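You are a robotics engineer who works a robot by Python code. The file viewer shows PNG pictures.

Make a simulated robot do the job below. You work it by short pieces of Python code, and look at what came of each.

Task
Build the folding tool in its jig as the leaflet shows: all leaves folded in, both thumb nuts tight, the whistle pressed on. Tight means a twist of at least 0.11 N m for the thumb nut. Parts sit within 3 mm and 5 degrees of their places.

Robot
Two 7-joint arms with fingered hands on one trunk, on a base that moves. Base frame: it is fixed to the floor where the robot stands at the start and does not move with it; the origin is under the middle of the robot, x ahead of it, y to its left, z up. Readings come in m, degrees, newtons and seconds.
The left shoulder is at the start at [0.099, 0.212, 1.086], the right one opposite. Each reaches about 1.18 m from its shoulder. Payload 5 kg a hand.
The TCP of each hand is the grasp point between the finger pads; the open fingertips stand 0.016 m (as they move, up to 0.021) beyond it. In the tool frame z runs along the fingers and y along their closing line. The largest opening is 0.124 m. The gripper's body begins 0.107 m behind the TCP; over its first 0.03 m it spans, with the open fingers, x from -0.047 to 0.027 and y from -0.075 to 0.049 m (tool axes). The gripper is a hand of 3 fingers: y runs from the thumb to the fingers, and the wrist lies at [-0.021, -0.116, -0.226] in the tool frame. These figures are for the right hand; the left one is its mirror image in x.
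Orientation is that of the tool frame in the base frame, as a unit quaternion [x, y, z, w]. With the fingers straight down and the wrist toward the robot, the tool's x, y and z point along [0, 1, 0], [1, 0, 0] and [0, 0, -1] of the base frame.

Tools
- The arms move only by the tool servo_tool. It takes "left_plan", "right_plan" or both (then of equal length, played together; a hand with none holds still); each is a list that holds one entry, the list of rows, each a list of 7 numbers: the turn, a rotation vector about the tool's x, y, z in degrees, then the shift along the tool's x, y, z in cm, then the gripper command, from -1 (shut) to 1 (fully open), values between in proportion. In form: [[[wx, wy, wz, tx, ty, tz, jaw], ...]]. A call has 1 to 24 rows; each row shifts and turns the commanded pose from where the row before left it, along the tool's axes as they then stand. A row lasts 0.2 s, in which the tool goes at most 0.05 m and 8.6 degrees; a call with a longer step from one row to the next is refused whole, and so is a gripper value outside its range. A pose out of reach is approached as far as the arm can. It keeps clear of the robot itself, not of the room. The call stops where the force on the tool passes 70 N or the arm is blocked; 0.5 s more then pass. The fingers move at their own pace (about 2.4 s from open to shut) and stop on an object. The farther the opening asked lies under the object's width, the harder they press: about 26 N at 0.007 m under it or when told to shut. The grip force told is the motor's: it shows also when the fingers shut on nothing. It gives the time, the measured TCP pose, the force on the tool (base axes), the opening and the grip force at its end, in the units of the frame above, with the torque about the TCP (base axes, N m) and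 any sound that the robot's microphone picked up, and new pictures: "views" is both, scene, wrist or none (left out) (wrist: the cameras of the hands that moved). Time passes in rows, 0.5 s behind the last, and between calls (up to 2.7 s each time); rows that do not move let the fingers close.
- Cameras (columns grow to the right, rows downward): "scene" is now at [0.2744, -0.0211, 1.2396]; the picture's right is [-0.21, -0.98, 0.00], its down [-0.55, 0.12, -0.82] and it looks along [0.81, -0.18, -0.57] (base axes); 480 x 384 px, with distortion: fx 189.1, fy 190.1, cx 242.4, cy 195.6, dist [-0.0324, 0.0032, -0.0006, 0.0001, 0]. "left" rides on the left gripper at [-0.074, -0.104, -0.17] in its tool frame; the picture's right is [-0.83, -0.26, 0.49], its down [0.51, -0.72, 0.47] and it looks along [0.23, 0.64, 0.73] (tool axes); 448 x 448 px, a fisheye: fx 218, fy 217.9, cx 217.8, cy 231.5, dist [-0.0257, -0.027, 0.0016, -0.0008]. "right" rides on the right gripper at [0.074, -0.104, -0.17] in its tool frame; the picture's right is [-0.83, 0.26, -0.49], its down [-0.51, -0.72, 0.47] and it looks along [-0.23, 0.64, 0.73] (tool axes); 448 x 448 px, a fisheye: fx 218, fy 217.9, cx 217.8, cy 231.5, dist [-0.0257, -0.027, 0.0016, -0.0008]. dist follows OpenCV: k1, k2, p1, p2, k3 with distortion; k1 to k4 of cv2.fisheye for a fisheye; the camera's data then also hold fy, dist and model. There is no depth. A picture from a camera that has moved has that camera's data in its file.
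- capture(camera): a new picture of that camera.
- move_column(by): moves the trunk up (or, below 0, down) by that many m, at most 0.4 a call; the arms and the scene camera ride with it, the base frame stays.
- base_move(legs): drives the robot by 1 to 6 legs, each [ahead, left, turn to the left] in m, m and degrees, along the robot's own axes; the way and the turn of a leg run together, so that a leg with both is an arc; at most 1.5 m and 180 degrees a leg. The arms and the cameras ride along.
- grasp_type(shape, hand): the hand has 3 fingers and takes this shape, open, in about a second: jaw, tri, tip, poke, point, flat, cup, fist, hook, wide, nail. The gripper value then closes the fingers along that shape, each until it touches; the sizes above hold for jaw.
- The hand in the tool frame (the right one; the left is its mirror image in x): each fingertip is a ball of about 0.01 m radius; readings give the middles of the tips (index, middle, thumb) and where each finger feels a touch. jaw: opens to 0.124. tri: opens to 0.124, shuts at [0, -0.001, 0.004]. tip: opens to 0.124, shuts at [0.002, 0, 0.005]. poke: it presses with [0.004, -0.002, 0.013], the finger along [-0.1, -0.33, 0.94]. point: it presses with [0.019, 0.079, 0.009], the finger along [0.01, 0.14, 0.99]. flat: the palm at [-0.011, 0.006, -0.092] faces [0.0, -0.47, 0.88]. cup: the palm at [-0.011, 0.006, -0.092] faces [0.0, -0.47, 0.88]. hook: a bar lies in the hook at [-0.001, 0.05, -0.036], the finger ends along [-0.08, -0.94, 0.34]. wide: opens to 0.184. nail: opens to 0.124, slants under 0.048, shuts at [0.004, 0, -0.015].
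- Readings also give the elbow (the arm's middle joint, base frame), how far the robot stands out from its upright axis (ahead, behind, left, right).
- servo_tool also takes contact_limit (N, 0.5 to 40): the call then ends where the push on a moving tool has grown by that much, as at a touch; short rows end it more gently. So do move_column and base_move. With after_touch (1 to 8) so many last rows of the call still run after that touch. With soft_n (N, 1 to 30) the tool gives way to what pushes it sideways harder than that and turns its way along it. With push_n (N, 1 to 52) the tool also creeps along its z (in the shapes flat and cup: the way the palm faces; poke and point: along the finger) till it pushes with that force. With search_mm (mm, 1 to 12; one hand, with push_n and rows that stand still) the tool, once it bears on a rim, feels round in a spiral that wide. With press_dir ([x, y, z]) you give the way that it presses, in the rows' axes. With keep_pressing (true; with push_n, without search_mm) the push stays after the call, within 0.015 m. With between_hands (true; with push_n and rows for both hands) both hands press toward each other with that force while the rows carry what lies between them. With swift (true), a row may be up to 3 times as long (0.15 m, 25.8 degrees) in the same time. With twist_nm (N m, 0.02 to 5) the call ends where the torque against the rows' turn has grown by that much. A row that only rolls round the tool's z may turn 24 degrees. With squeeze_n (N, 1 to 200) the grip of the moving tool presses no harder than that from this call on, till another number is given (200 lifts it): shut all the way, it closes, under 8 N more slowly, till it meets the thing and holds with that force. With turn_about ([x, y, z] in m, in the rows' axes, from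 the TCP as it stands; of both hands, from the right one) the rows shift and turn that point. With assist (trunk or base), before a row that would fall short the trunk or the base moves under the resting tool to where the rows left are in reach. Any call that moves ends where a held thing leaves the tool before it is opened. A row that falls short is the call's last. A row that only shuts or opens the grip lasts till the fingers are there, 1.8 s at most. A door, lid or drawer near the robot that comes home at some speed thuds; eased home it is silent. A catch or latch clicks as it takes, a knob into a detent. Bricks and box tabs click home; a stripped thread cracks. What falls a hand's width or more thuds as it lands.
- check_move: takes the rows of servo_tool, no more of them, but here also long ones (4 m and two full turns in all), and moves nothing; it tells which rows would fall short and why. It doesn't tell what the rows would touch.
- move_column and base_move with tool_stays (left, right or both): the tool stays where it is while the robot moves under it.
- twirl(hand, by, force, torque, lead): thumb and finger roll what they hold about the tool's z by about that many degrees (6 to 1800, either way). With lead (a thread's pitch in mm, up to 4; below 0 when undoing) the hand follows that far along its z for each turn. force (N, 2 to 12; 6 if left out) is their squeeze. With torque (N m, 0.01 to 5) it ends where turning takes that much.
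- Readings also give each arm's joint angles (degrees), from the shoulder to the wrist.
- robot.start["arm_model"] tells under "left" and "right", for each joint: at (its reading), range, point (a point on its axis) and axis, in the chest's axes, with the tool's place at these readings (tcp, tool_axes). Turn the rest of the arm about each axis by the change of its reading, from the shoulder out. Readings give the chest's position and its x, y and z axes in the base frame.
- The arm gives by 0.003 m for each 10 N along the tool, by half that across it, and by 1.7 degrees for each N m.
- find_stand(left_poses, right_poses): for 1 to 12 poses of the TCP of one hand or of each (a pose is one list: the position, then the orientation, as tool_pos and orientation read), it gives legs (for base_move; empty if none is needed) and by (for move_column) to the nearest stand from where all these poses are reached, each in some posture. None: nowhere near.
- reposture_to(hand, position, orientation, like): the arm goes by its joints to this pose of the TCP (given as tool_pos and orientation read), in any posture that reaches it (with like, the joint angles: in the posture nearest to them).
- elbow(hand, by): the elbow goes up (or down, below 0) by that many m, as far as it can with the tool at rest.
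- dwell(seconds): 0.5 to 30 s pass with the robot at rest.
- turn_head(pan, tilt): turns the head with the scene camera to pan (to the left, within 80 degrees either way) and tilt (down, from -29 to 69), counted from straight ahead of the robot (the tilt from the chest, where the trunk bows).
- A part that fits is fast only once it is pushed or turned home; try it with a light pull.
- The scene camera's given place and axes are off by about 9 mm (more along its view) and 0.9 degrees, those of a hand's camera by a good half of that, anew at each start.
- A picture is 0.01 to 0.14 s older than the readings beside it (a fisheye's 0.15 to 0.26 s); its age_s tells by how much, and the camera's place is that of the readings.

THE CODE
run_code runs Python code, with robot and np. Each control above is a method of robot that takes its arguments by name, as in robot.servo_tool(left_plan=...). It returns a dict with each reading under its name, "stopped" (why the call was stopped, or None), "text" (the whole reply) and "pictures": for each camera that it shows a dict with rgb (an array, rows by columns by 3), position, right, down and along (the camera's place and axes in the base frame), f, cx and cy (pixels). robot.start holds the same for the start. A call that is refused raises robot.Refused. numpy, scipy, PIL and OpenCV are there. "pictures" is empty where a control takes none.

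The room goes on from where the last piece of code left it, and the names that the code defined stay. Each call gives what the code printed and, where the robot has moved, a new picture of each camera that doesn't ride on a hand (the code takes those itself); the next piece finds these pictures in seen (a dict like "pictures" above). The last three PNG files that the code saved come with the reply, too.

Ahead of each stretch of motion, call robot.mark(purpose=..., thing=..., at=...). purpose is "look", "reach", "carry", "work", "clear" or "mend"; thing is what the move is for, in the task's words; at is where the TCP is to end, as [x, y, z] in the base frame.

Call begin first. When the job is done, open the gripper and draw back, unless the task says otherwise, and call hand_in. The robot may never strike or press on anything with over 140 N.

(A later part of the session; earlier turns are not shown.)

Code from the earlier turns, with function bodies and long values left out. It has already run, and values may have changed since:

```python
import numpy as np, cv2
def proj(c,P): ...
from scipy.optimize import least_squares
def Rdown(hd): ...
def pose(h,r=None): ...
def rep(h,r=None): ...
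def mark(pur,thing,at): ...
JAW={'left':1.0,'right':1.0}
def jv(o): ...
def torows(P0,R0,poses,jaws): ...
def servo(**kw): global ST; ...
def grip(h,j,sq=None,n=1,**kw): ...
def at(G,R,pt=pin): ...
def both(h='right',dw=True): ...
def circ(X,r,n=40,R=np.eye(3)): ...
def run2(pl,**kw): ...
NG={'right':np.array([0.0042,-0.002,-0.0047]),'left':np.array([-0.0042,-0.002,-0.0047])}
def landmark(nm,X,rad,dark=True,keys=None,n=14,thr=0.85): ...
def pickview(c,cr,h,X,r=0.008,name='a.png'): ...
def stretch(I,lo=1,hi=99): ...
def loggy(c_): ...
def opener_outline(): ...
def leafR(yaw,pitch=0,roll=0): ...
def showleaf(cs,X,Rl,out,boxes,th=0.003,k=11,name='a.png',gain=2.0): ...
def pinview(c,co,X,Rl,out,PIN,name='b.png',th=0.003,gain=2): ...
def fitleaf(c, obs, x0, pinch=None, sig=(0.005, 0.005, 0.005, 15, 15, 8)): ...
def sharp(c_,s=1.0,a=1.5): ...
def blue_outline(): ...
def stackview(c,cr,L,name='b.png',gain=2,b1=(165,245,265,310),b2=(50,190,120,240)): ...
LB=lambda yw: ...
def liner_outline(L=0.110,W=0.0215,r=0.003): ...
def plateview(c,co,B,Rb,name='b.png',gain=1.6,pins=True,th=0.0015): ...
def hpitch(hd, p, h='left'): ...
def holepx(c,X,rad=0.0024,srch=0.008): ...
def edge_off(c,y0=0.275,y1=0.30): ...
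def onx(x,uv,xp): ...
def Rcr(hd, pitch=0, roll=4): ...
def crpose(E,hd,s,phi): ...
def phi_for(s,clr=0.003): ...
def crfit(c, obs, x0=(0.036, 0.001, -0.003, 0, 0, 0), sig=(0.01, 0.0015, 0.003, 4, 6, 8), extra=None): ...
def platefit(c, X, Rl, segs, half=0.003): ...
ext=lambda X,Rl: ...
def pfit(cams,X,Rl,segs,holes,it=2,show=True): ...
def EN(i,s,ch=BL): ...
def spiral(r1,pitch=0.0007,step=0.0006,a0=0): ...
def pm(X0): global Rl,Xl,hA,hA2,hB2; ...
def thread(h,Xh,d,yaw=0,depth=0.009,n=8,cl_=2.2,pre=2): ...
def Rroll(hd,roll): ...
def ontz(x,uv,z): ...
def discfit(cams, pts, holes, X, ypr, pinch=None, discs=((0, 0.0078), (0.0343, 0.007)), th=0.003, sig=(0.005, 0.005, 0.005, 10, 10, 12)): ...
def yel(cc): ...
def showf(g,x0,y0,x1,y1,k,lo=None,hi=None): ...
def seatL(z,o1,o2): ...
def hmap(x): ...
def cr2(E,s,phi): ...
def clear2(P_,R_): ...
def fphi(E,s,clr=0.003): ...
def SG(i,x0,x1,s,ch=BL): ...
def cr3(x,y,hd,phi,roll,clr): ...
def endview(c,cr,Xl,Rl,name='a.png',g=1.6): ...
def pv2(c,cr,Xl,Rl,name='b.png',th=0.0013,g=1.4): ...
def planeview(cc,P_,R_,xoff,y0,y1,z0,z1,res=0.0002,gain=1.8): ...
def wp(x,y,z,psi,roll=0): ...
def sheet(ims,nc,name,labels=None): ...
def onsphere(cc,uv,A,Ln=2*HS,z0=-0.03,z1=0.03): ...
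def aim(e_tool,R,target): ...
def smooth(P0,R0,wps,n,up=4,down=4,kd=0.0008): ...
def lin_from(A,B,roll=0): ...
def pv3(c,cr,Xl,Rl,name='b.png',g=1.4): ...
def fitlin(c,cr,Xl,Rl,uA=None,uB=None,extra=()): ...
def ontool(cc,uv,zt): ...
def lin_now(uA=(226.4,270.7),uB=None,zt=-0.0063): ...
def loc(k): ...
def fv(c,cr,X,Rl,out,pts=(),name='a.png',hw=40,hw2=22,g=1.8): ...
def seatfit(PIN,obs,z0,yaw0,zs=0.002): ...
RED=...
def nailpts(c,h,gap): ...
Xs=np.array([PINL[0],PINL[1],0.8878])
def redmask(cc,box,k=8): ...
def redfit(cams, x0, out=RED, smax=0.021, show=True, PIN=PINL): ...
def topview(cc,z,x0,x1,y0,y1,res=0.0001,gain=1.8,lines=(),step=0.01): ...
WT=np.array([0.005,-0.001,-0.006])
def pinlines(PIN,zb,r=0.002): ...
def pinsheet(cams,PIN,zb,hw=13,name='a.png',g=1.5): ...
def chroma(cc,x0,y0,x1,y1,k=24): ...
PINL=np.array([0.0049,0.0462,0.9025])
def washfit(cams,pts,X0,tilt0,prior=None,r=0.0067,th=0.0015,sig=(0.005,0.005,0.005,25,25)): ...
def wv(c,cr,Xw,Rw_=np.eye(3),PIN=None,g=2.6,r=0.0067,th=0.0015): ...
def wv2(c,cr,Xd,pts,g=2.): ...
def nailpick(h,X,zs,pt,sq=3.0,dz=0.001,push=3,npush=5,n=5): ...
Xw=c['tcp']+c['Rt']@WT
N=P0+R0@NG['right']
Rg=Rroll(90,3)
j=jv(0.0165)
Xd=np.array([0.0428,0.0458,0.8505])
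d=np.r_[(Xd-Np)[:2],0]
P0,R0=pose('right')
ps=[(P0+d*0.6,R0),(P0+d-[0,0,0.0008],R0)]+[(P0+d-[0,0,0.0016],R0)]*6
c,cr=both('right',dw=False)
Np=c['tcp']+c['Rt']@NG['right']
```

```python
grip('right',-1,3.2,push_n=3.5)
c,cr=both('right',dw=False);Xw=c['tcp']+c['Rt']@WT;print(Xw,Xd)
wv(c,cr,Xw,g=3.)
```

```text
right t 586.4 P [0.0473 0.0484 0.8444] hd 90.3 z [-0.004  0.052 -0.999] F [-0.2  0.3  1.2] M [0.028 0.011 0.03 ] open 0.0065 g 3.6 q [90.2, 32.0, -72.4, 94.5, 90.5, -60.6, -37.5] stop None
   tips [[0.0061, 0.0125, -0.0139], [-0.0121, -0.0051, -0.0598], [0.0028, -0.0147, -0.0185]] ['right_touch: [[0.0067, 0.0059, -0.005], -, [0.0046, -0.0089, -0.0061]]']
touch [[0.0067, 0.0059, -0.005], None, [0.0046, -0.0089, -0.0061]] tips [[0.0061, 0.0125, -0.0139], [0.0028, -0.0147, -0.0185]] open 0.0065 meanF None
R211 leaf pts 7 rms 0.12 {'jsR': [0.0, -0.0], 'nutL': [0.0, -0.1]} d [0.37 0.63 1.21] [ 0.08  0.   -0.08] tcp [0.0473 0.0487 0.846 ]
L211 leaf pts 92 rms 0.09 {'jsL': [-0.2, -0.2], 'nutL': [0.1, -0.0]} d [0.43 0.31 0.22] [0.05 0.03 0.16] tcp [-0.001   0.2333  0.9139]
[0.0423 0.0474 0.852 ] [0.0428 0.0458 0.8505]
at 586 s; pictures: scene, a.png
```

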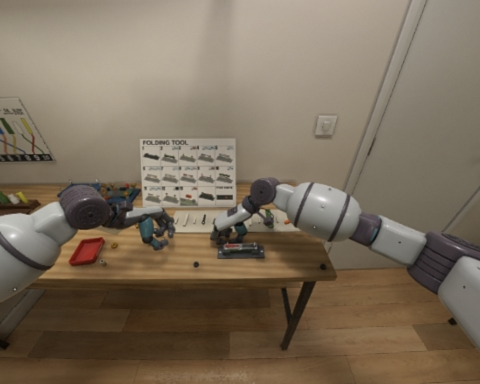

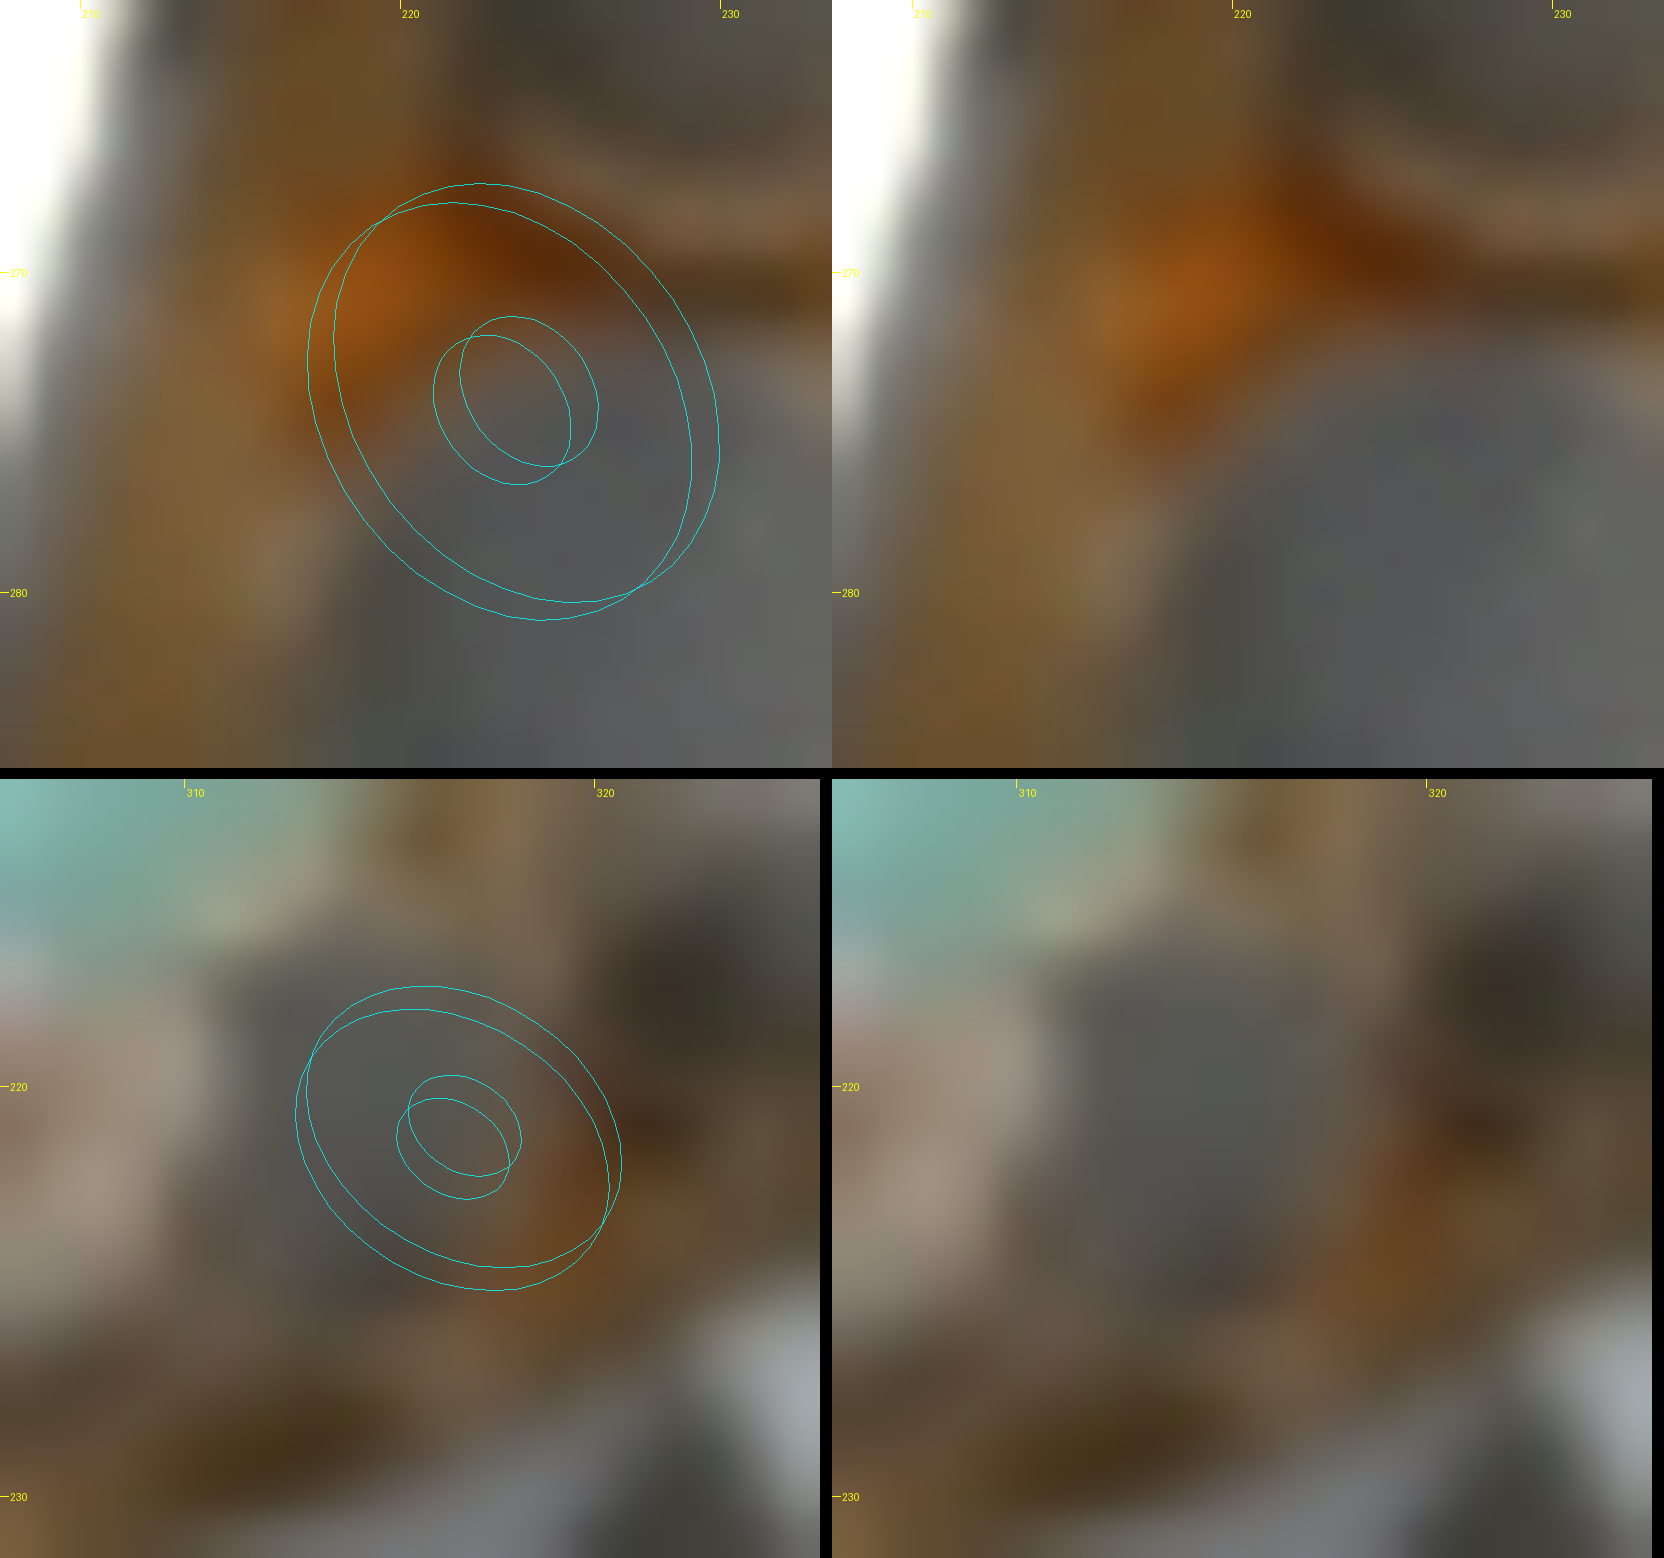

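```python
P0,R0=pose('right');Rp=Rroll(10,3);G=PINL+[0,0,0.010]-Rp@WT;mark('carry','washer',G)
ps=[(P0+[0,0,s],R0) for s in(0.003,0.009,0.017)]
ps+=smooth(ps[-1][0],R0,[(np.array([0.047,0.048,0.888]),Rroll(80,3)),(np.array([0.038,0.046,0.918]),Rroll(50,3)),(G+[0.003,0,0.010],Rroll(13,3)),(G,Rp)],17,up=1,down=4,kd=0.001)
rows=torows(P0,R0,ps,[-1]*len(ps));print(np.linalg.norm(np.array(rows)[:,:3],axis=1).max())
r=servo(right_plan=[rows]);rep('right')
c,cr=both('right')
Xw=c['tcp']+c['Rt']@WT;print((Xw-PINL)*1000)
wv(c,cr,Xw,PIN=PINL)
```

```text
8.186610003980157
right t 590.8 P [0.0052 0.0401 0.907 ] hd 9.6 z [ 0.058  0.006 -0.998] F [-0.4 -0.1  0.5] M [0.006 0.013 0.02 ] open 0.0051 g 2.6 q [87.7, 30.8, -72.0, 121.5, 30.0, -91.1, 68.8] stop None
touch [[0.0049, 0.0061, -0.0052], None, [0.0047, -0.0072, -0.0064]] tips [[0.0061, 0.0125, -0.0139], [0.0025, -0.0134, -0.0155]] open 0.0051 meanF [0.  0.  0.4]
R212 leaf pts 82 rms 0.1 {'jsL': [-0.0, -0.4], 'nutL': [0.0, 0.0]} d [ 1.38  0.32 -0.2 ] [ 0.04  0.09 -0.01] tcp [0.0062 0.0403 0.9062]
L212 leaf pts 92 rms 0.09 {'jsL': [-0.1, 0.0], 'nutL': [0.0, -0.2]} d [0.64 0.14 0.18] [0.05 0.05 0.14] tcp [-0.0008  0.2332  0.9138]
[-0.8906 -1.1576  9.6463]
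at 591 s; pictures: scene, a.png
```

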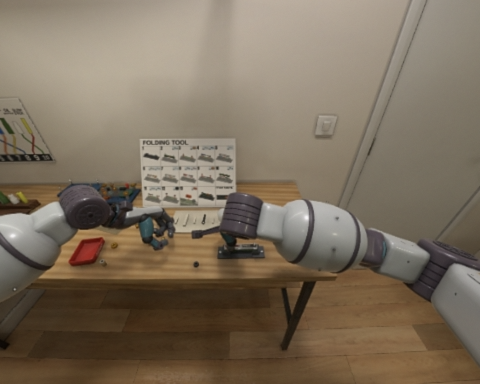

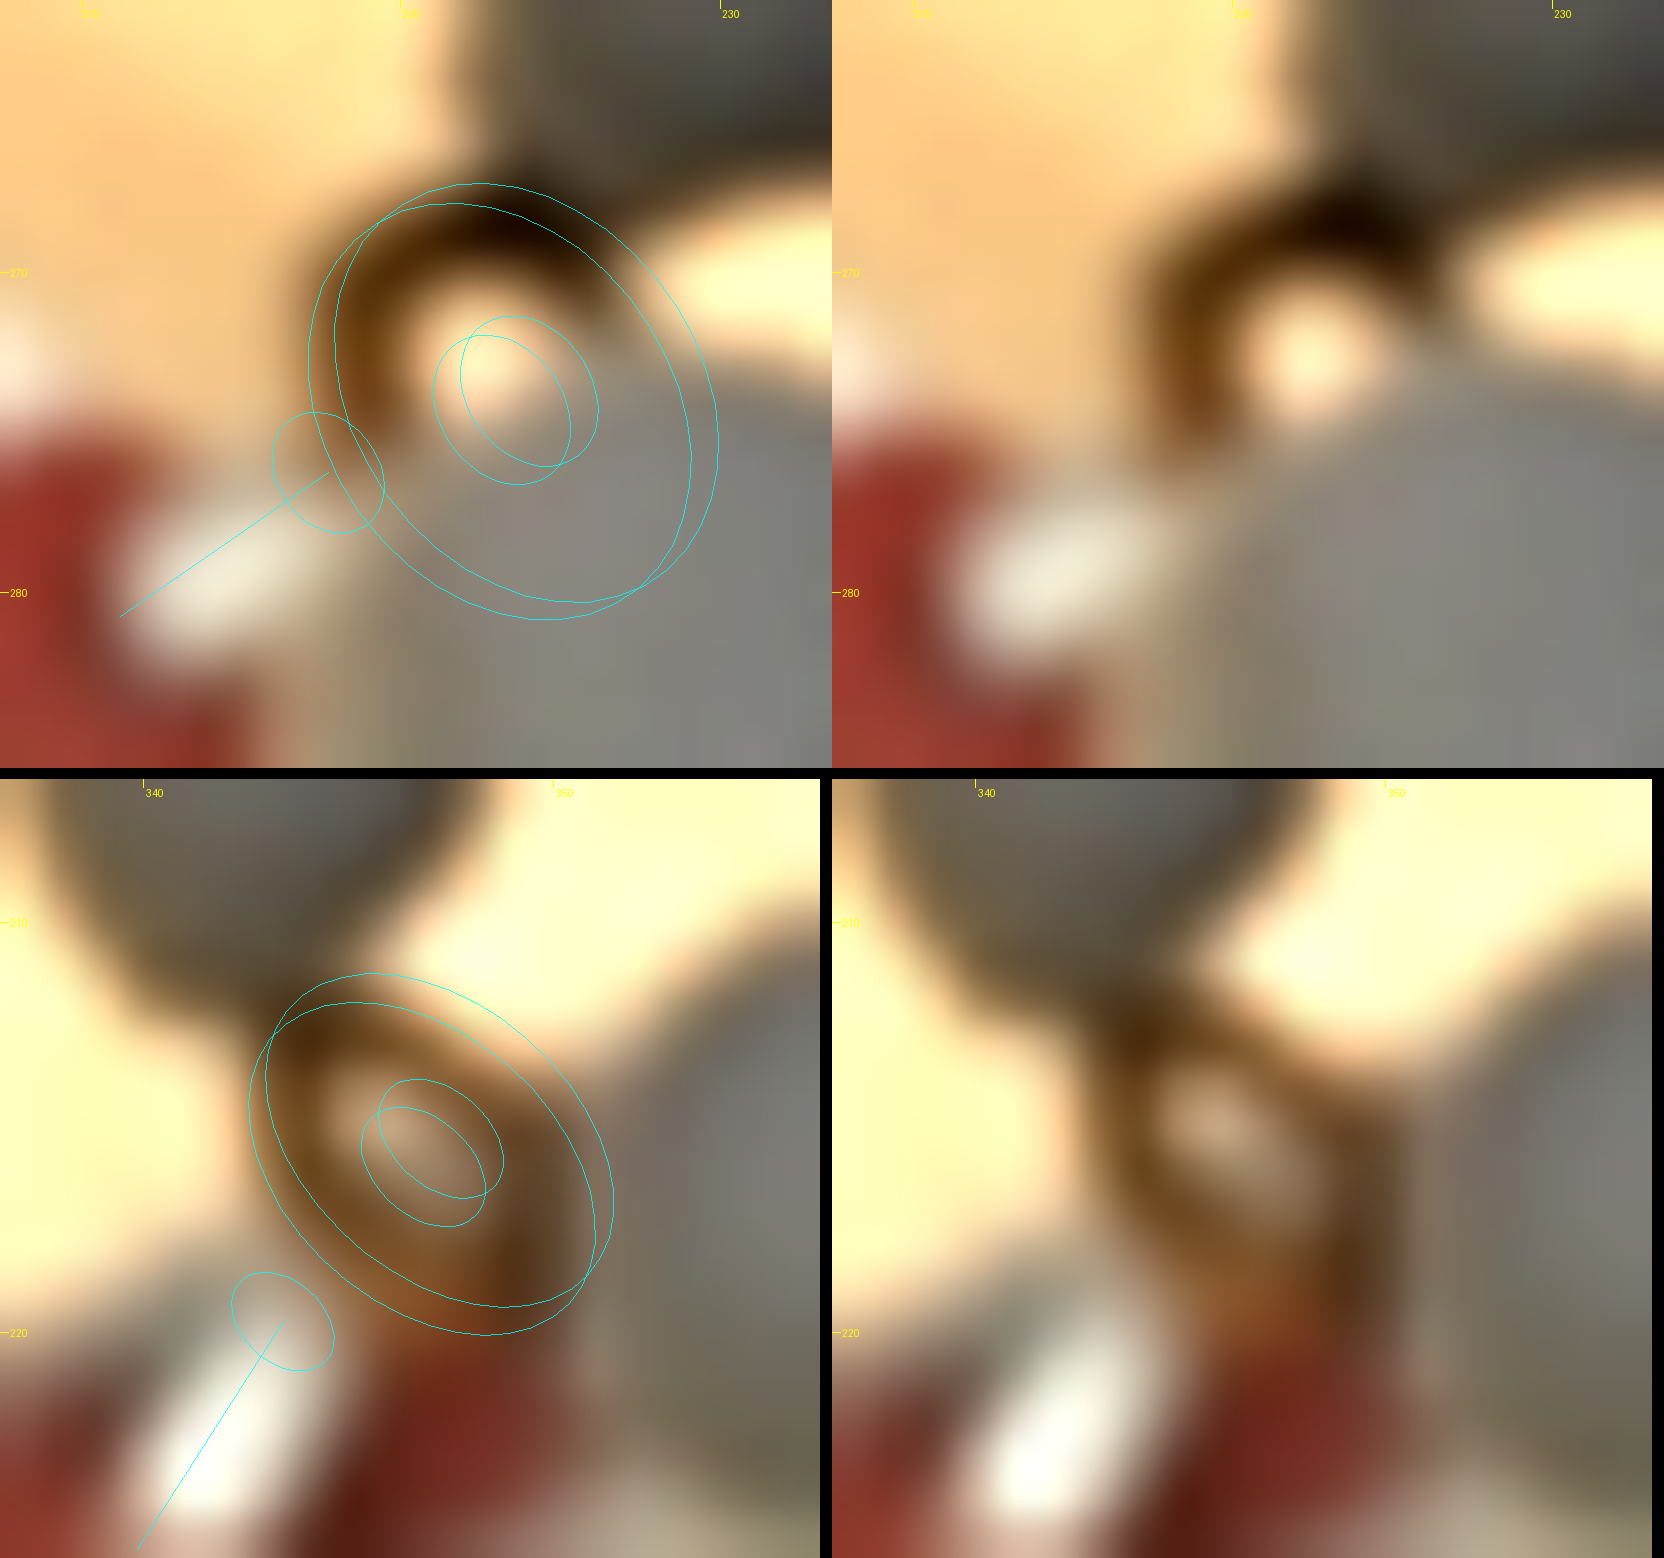

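```python
PINL=np.array([0.0049,0.0458,0.9025])
def holefit(obs,X0,cc0,zt=-0.006,zs=0.0005):
    def f(x): return np.r_[np.concatenate([(proj(cc,x)-uv)/sg for cc,uv,sg in obs]),((x-cc0['tcp'])@cc0['Rt'][:,2]-zt)/zs]
    r_=least_squares(f,X0,x_scale=1e-3);print('hole',r_.x,'tool',((r_.x-cc0['tcp'])@cc0['Rt']).round(4),'res',r_.fun.round(1));return r_.x
Xw=holefit([(c,(222.6,273.2),0.25),(cr,(346.6,215.5),0.25)],Xw,c);WT1=(Xw-c['tcp'])@c['Rt'];print((Xw-PINL)*1000)
def descend(h,d,ks=(0.2,0.5,0.78,0.93,1.0),**kw):
    P0,R0=pose(h);d=np.array(d);ps=[(P0+d*[min(1,2.2*k),min(1,2.2*k),k],R0) for k in ks]
    r=servo(**{h+'_plan':[torows(P0,R0,ps,[JAW[h]]*len(ps))]},**kw);rep(h);return r
d=PINL+[0,0,0.0023]-Xw;mark('carry','washer',pose('right')[0]+d)
descend('right',d)
c,cr=both('right');Xw=c['tcp']+c['Rt']@WT1;print((Xw-PINL)*1000);wv(c,cr,Xw,PIN=PINL)
```

```text
hole [0.0041 0.0462 0.9123] tool [ 0.0062 -0.0007 -0.0061] res [ 0.7 -0.2 -0.4  1.  -0.3]
[-0.7888  0.4412  9.7978]
right t 592.5 P [0.0056 0.0429 0.8988] hd 9.7 z [ 0.058  0.004 -0.998] F [ 0.1 -0.1  0.6] M [ 0.026 -0.011 -0.02 ] open 0.0051 g 3.3 q [87.1, 30.7, -72.3, 121.0, 29.3, -90.5, 68.7] stop None
touch [[0.005, 0.0062, -0.0054], None, [0.0053, -0.0082, -0.006]] tips [[0.0061, 0.0125, -0.0139], [0.0025, -0.0134, -0.0155]] open 0.0051 meanF [-0.5  0.1 -0. ]
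R213 leaf pts 80 rms 0.1 {'jsL': [-0.0, -0.5], 'nutL': [0.0, 0.1]} d [ 1.53 -0.46 -0.1 ] [ 0.06  0.05 -0.  ] tcp [0.0075 0.0413 0.8984]
L213 leaf pts 92 rms 0.09 {'jsL': [-0.1, 0.0], 'nutL': [0.0, -0.2]} d [0.62 0.19 0.16] [0.05 0.05 0.14] tcp [-0.0008  0.2332  0.9139]
[0.5408 1.41   1.9651]
at 593 s; pictures: scene, a.png
```

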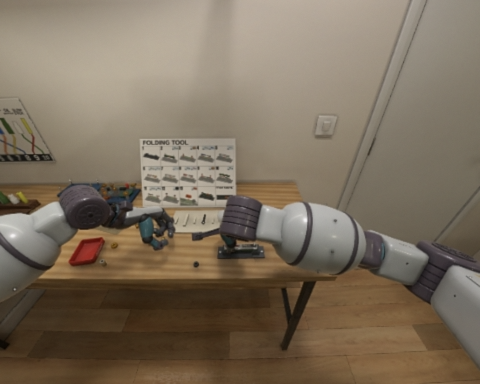

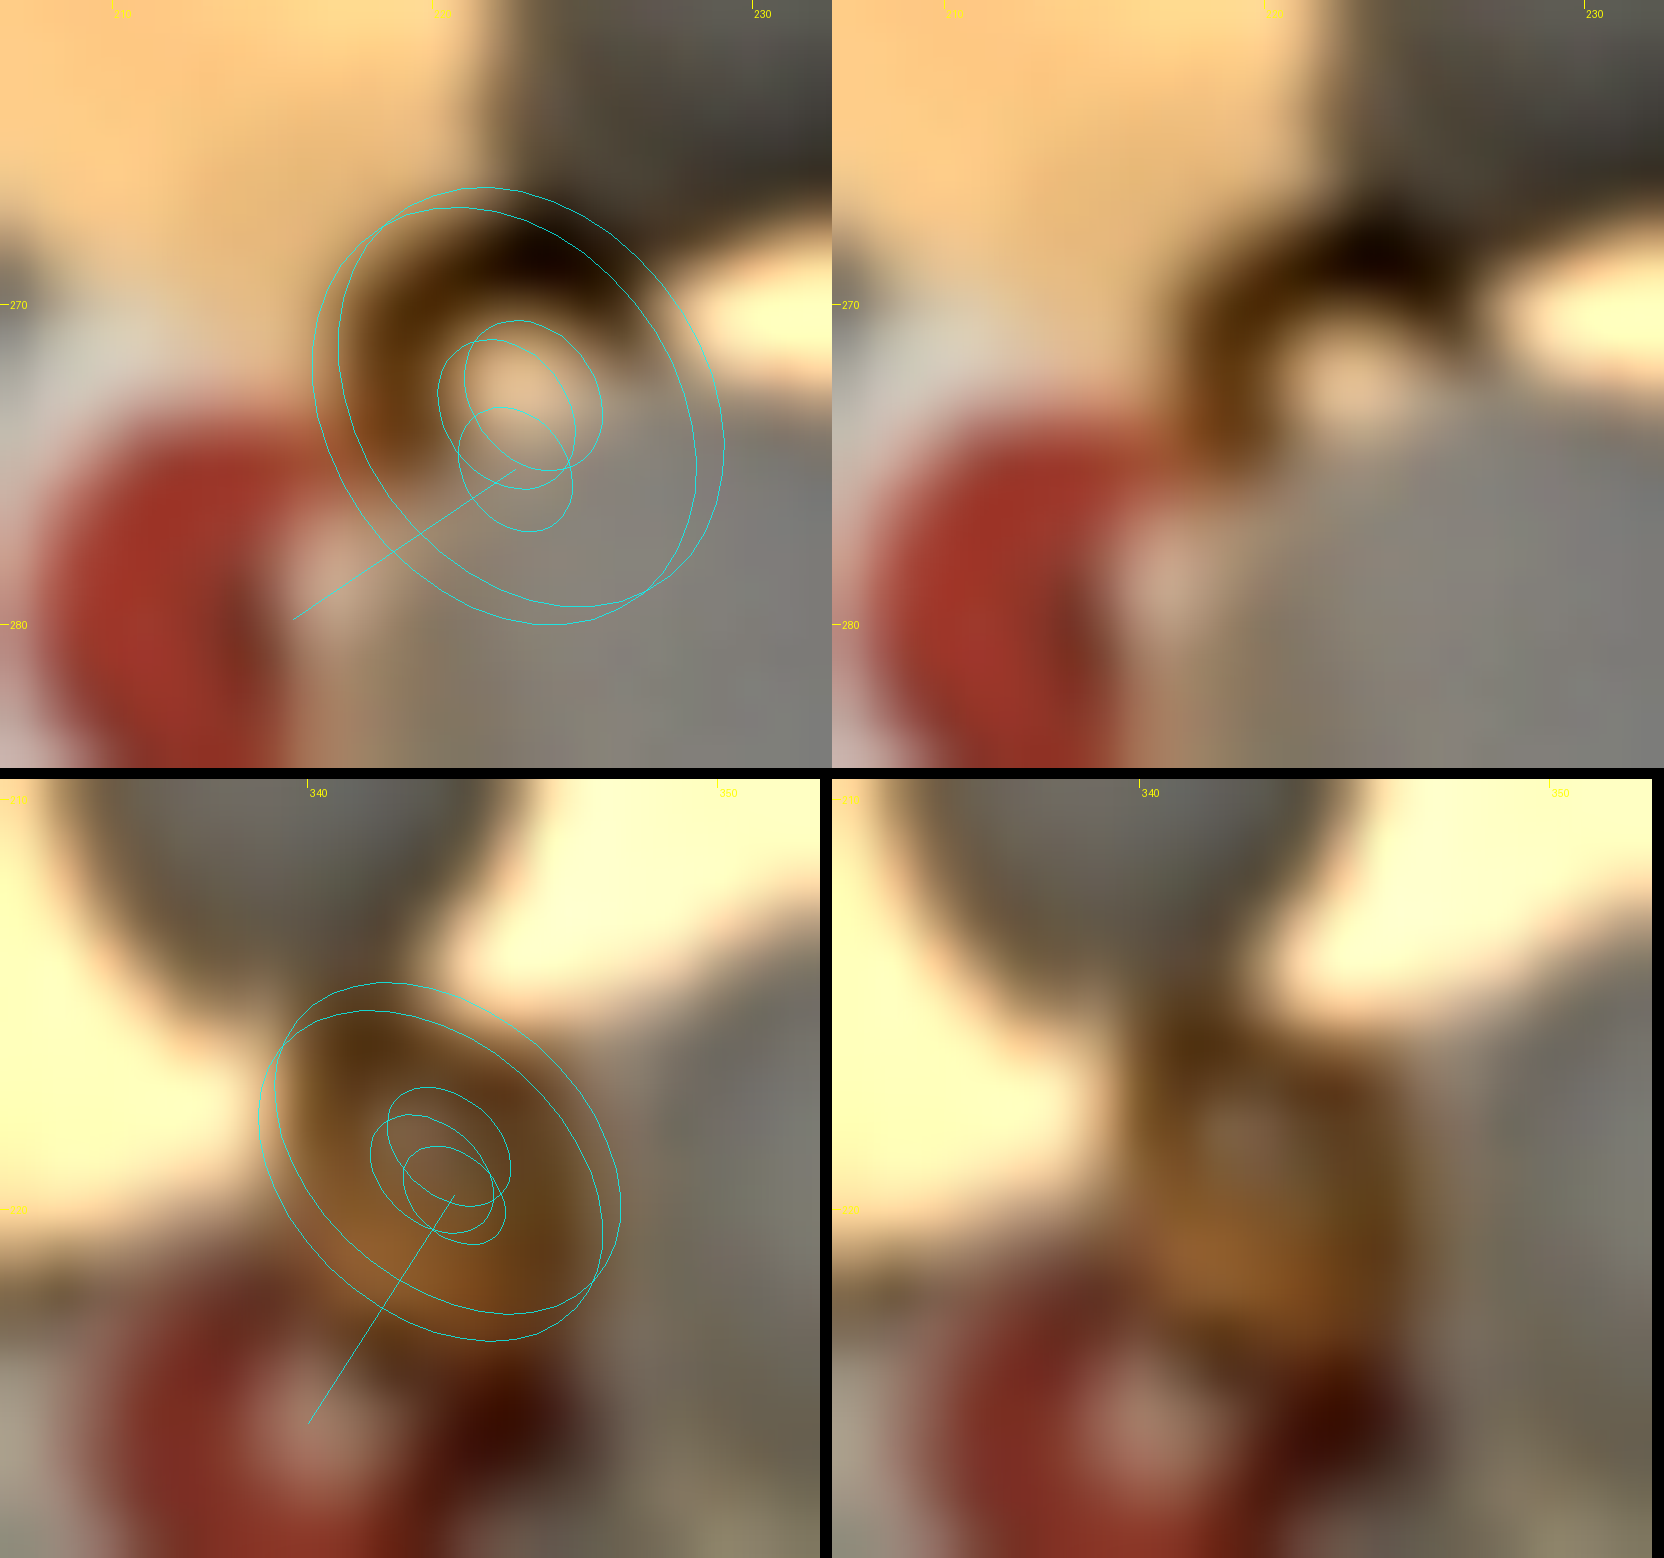

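```python
descend('right',[-0.0005,-0.0014,-0.0003],ks=(0.3,1.0))
c,cr=both('right');Xw=c['tcp']+c['Rt']@WT1;print((Xw-PINL)*1000);wv(c,cr,Xw,PIN=PINL)
```

```text
right t 593.6 P [0.0074 0.0404 0.8995] hd 9.6 z [ 0.058  0.006 -0.998] F [ 0.2 -0.8 -0.2] M [ 0.019  0.007 -0.01 ] open 0.0051 g 3.2 q [87.1, 30.9, -72.3, 121.1, 29.4, -90.4, 68.7] stop None
touch [[0.0047, 0.0056, -0.0046], None, [0.0052, -0.0086, -0.0062]] tips [[0.0061, 0.0125, -0.0139], [0.0025, -0.0134, -0.0155]] open 0.0051 meanF [-0.2 -0.3 -0.1]
R214 leaf pts 80 rms 0.1 {'jsL': [-0.0, -0.3], 'nutL': [-0.0, -0.0]} d [ 0.25  0.3  -0.49] [0.03 0.15 0.03] tcp [0.0075 0.0398 0.8986]
L214 leaf pts 92 rms 0.09 {'jsL': [-0.1, -0.0], 'nutL': [0.0, -0.1]} d [0.62 0.27 0.14] [0.05 0.05 0.14] tcp [-0.0008  0.2333  0.9138]
[ 0.5263 -0.0643  2.141 ]
at 594 s; pictures: scene, a.png
```

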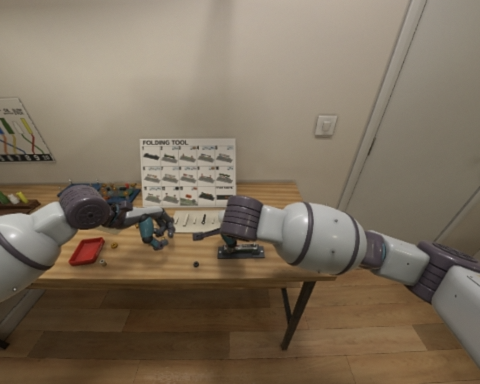

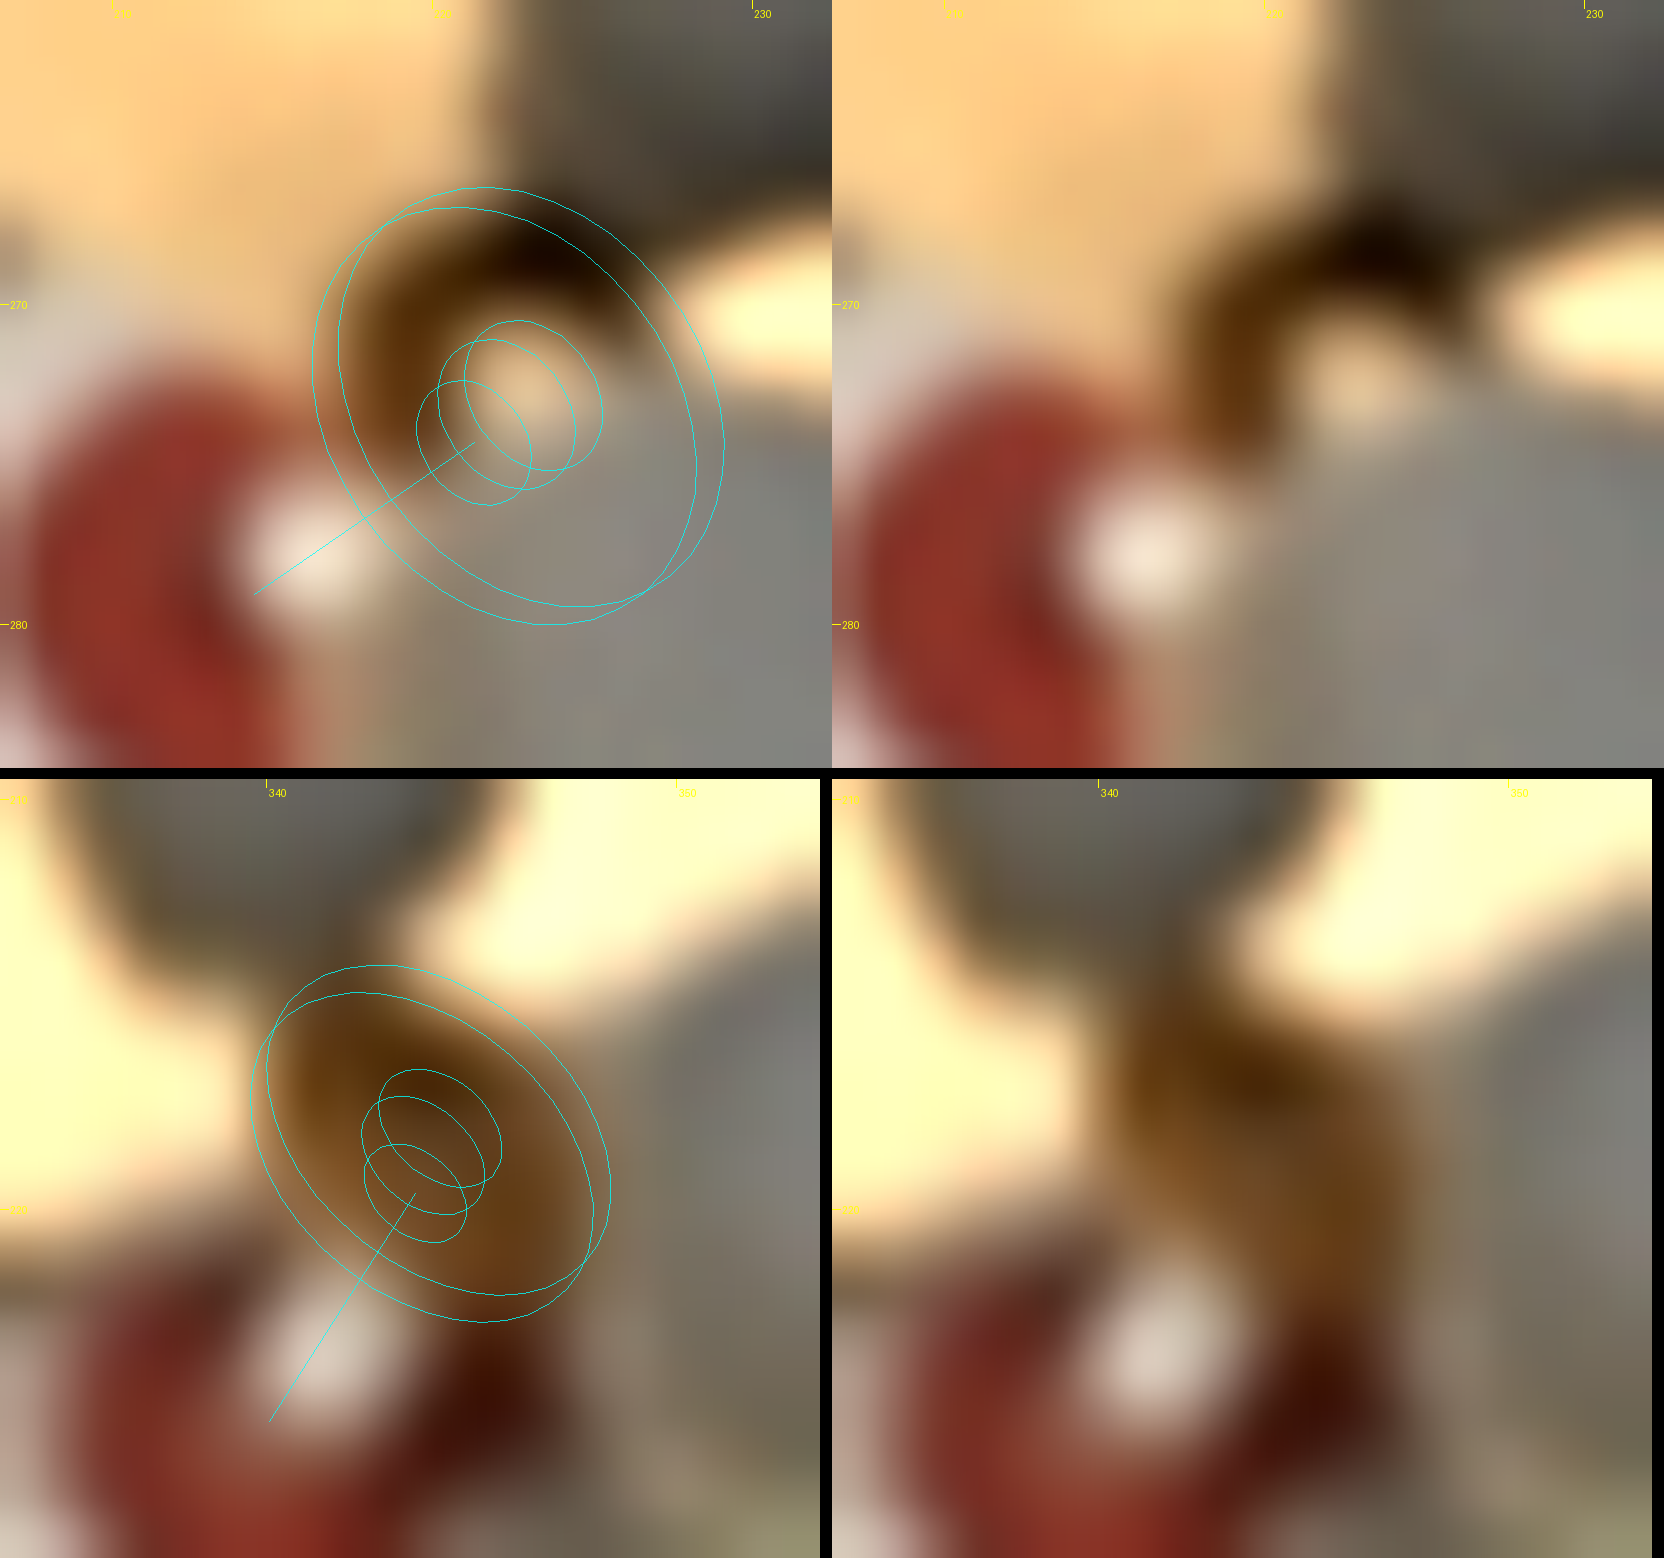

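```python
P0,R0=pose('right');mark('carry','washer',P0+[-0.0007,0,-0.0027])
ps=[(P0+np.array(d)/1000,R0) for d in([-0.7,0,-0.3],[-0.7,0,-1.0],[-0.7,0,-1.9],[-0.7,0,-2.7])]
r=servo(right_plan=[torows(P0,R0,ps,[-1]*4)]);rep('right')
c,cr=both('right');Xw=c['tcp']+c['Rt']@WT1;print((Xw-PINL)*1000);wv(c,cr,Xw,PIN=PINL)
```

```text
right t 595.5 P [0.0059 0.0381 0.897 ] hd 9.6 z [ 0.058  0.006 -0.998] F [-0.2 -0.1 -0.2] M [0.011 0.026 0.01 ] open 0.0 g 2.7 q [86.9, 31.0, -72.3, 121.2, 29.2, -90.3, 68.7] stop stopped in row 4 (right hand): the held thing left the tool; the commanded pose is now the measured one
touch [[0.0062, 0.0006, -0.0089], None, None] tips [[0.0058, 0.0068, -0.0134], [0.0027, -0.0087, -0.0159]] open 0.0 meanF [-0.1 -0.2 -0. ]
R215 leaf pts 79 rms 0.1 {'jsL': [0.1, -0.5], 'nutL': [-0.1, 0.0]} d [0.61 0.7  0.16] [ 0.07  0.06 -0.01] tcp [0.0065 0.0389 0.8966]
L215 leaf pts 92 rms 0.09 {'jsL': [-0.1, -0.0], 'nutL': [0.1, -0.2]} d [0.57 0.31 0.08] [0.05 0.05 0.15] tcp [-0.0007  0.2332  0.9138]
[-0.4184 -1.0083  0.1344]
at 596 s; pictures: scene, a.png
```

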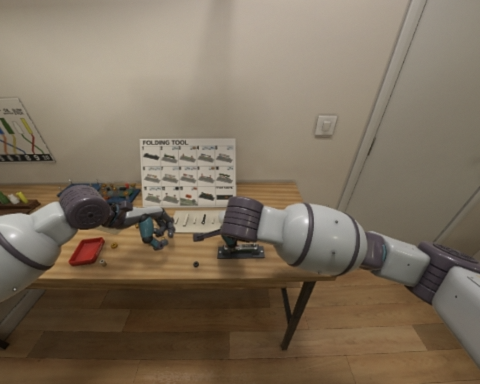

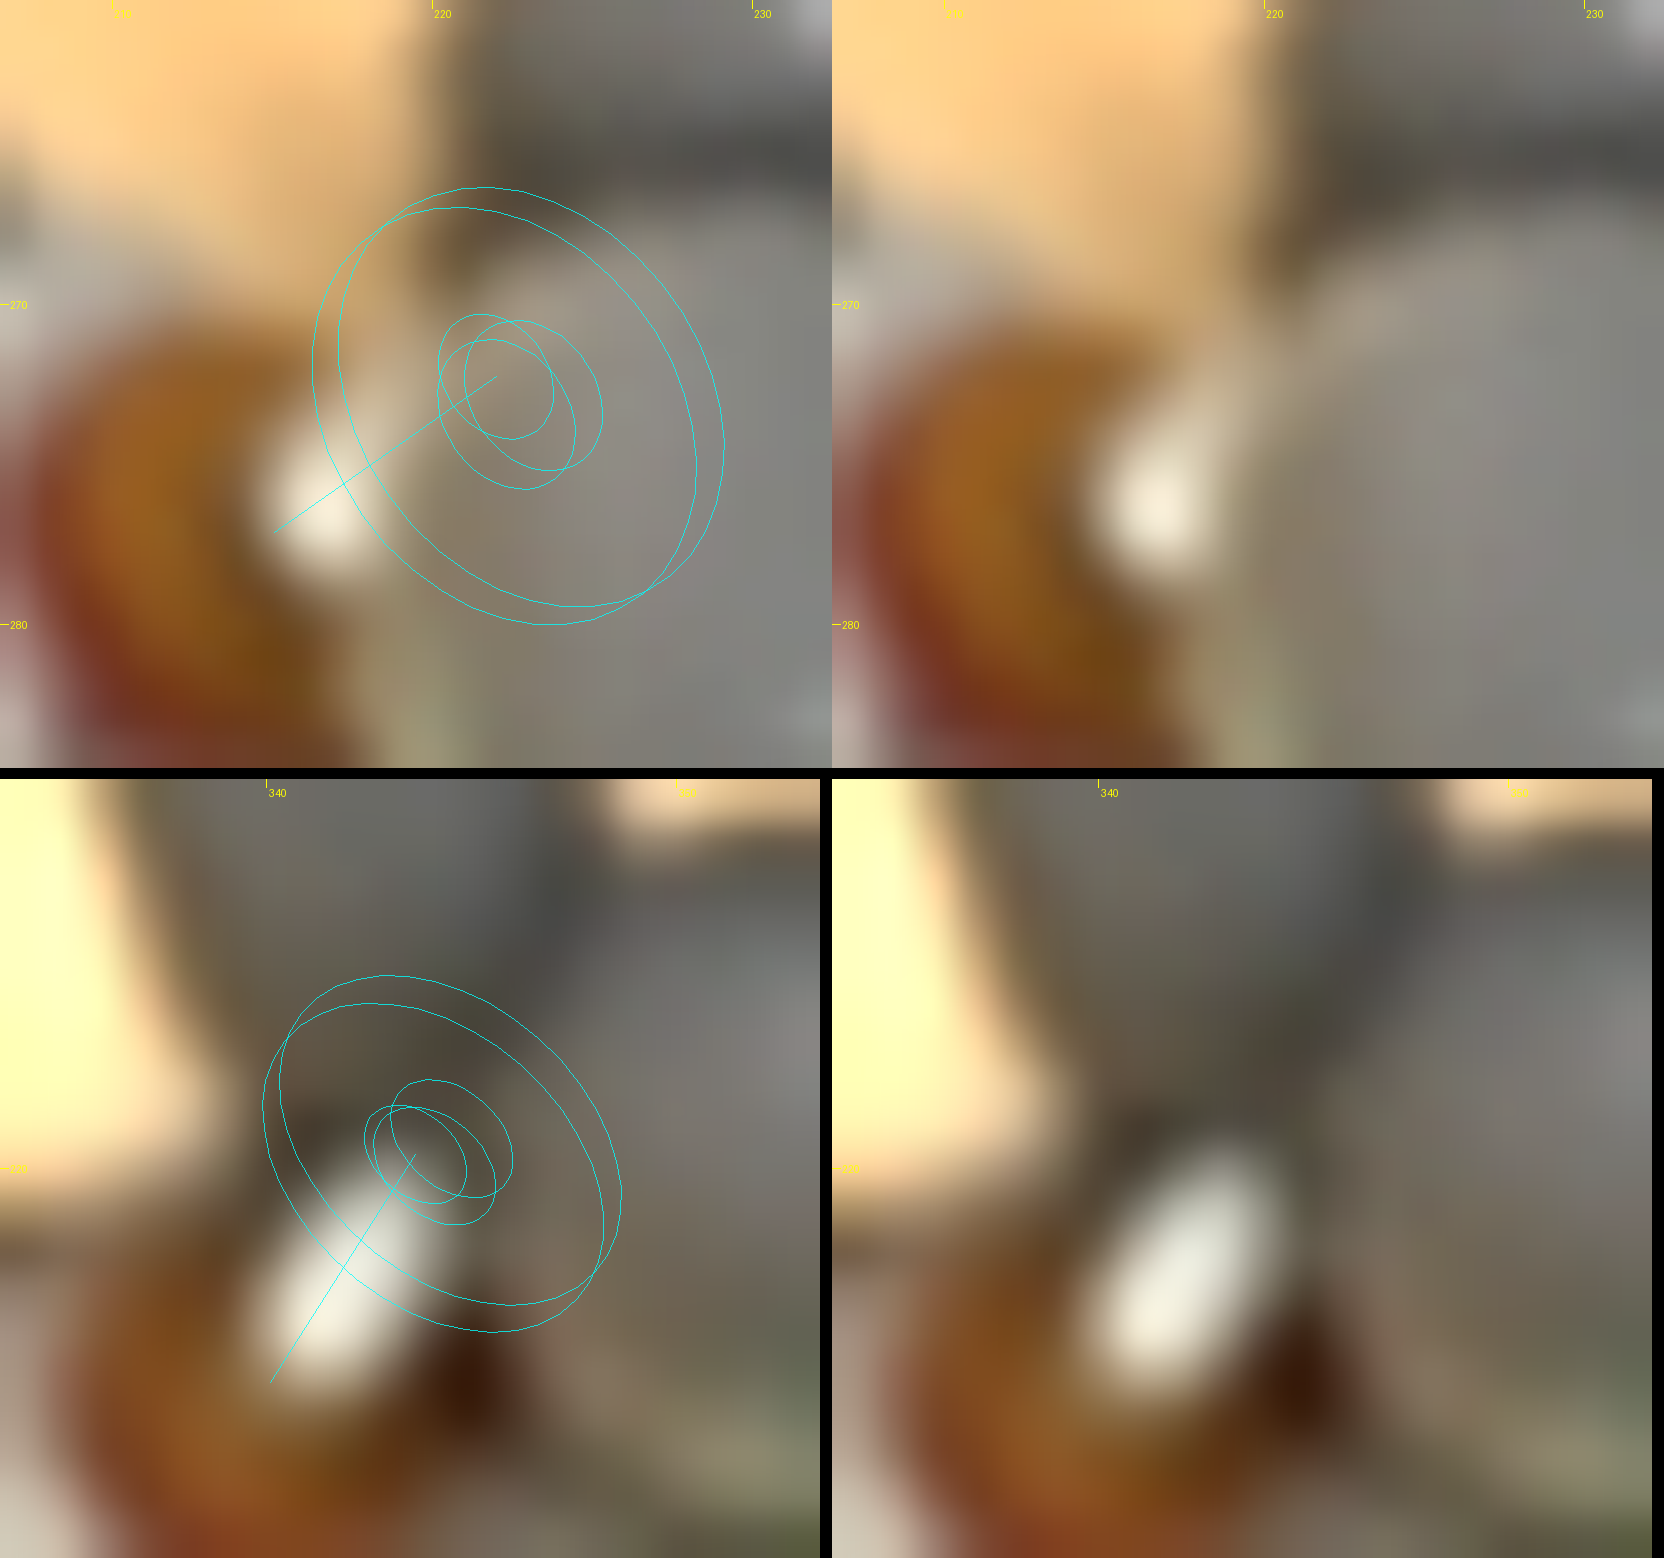

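```python
P0,R0=pose('right');JAW['right']=jv(0.0165);j=JAW['right']
Rg=Rroll(45,1.5);W2=np.array([0.1603,-0.2283,0.8548]);NW=np.array([0.005,-0.0025,-0.0047]);G=W2+[0,0,0.017]-Rg@NW
mark('reach','washer',G)
ps=[(P0+[0,0,0.002],R0),(P0+[0,0,0.008],R0)]
ps+=smooth(ps[-1][0],R0,[(P0+[0.008,-0.008,0.028],Rdown(12)),(np.array([0.09,-0.11,0.93]),Rdown(28)),(G+[-0.005,0.006,0.022],Rroll(43,1.5)),(G,Rg)],15,up=1,down=4)
rows=torows(P0,R0,ps,[j]*len(ps));print(np.abs(rows).max(0));r=servo(right_plan=[rows]);rep('right')
c,cr=both('right');Np=c['tcp']+c['Rt']@NW;print((Np-W2)*1000)
sheet([topview(c,0.8563,0.11,0.22,-0.28,-0.16,res=0.00014,gain=1.3,lines=[circ(W2+[0,0,0.0015],0.0067)]),topview(cr,0.8895,-0.015,0.025,-0.065,0.065,res=0.00015,gain=1.6,lines=[Xs+RED@leafR(-90).T])],2,'b.png')
```

```text
[1.6984 0.1782 3.5656 2.8635 1.0515 1.249  0.7339]
right t 599.8 P [ 0.1651 -0.2276  0.8655] hd 45.0 z [ 0.018  0.017 -1.   ] F [ 0.2  0.2 -0.1] M [ 0.013 -0.006  0.   ] open 0.0154 g 0.1 q [87.5, 50.8, -63.8, 91.7, 78.2, -54.3, -11.1] stop None
touch None tips [[0.0053, 0.0187, -0.014], [0.0034, -0.019, -0.0176]] open 0.0154 meanF [-0.   0.1  0.2]
R216 leaf pts 16 rms 0.14 {'jsR': [-0.1, 0.0]} d [-0.14 -0.25  0.19] [-0.03 -0.04 -0.04] tcp [ 0.1648 -0.229   0.8662]
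L216 leaf pts 92 rms 0.09 {'jsL': [-0.2, -0.1], 'nutL': [0.1, -0.1]} d [0.7  0.21 0.06] [0.05 0.04 0.15] tcp [-0.0007  0.2332  0.9138]
[-0.9312  1.0189 16.0327]
at 600 s; pictures: scene, b.png
```

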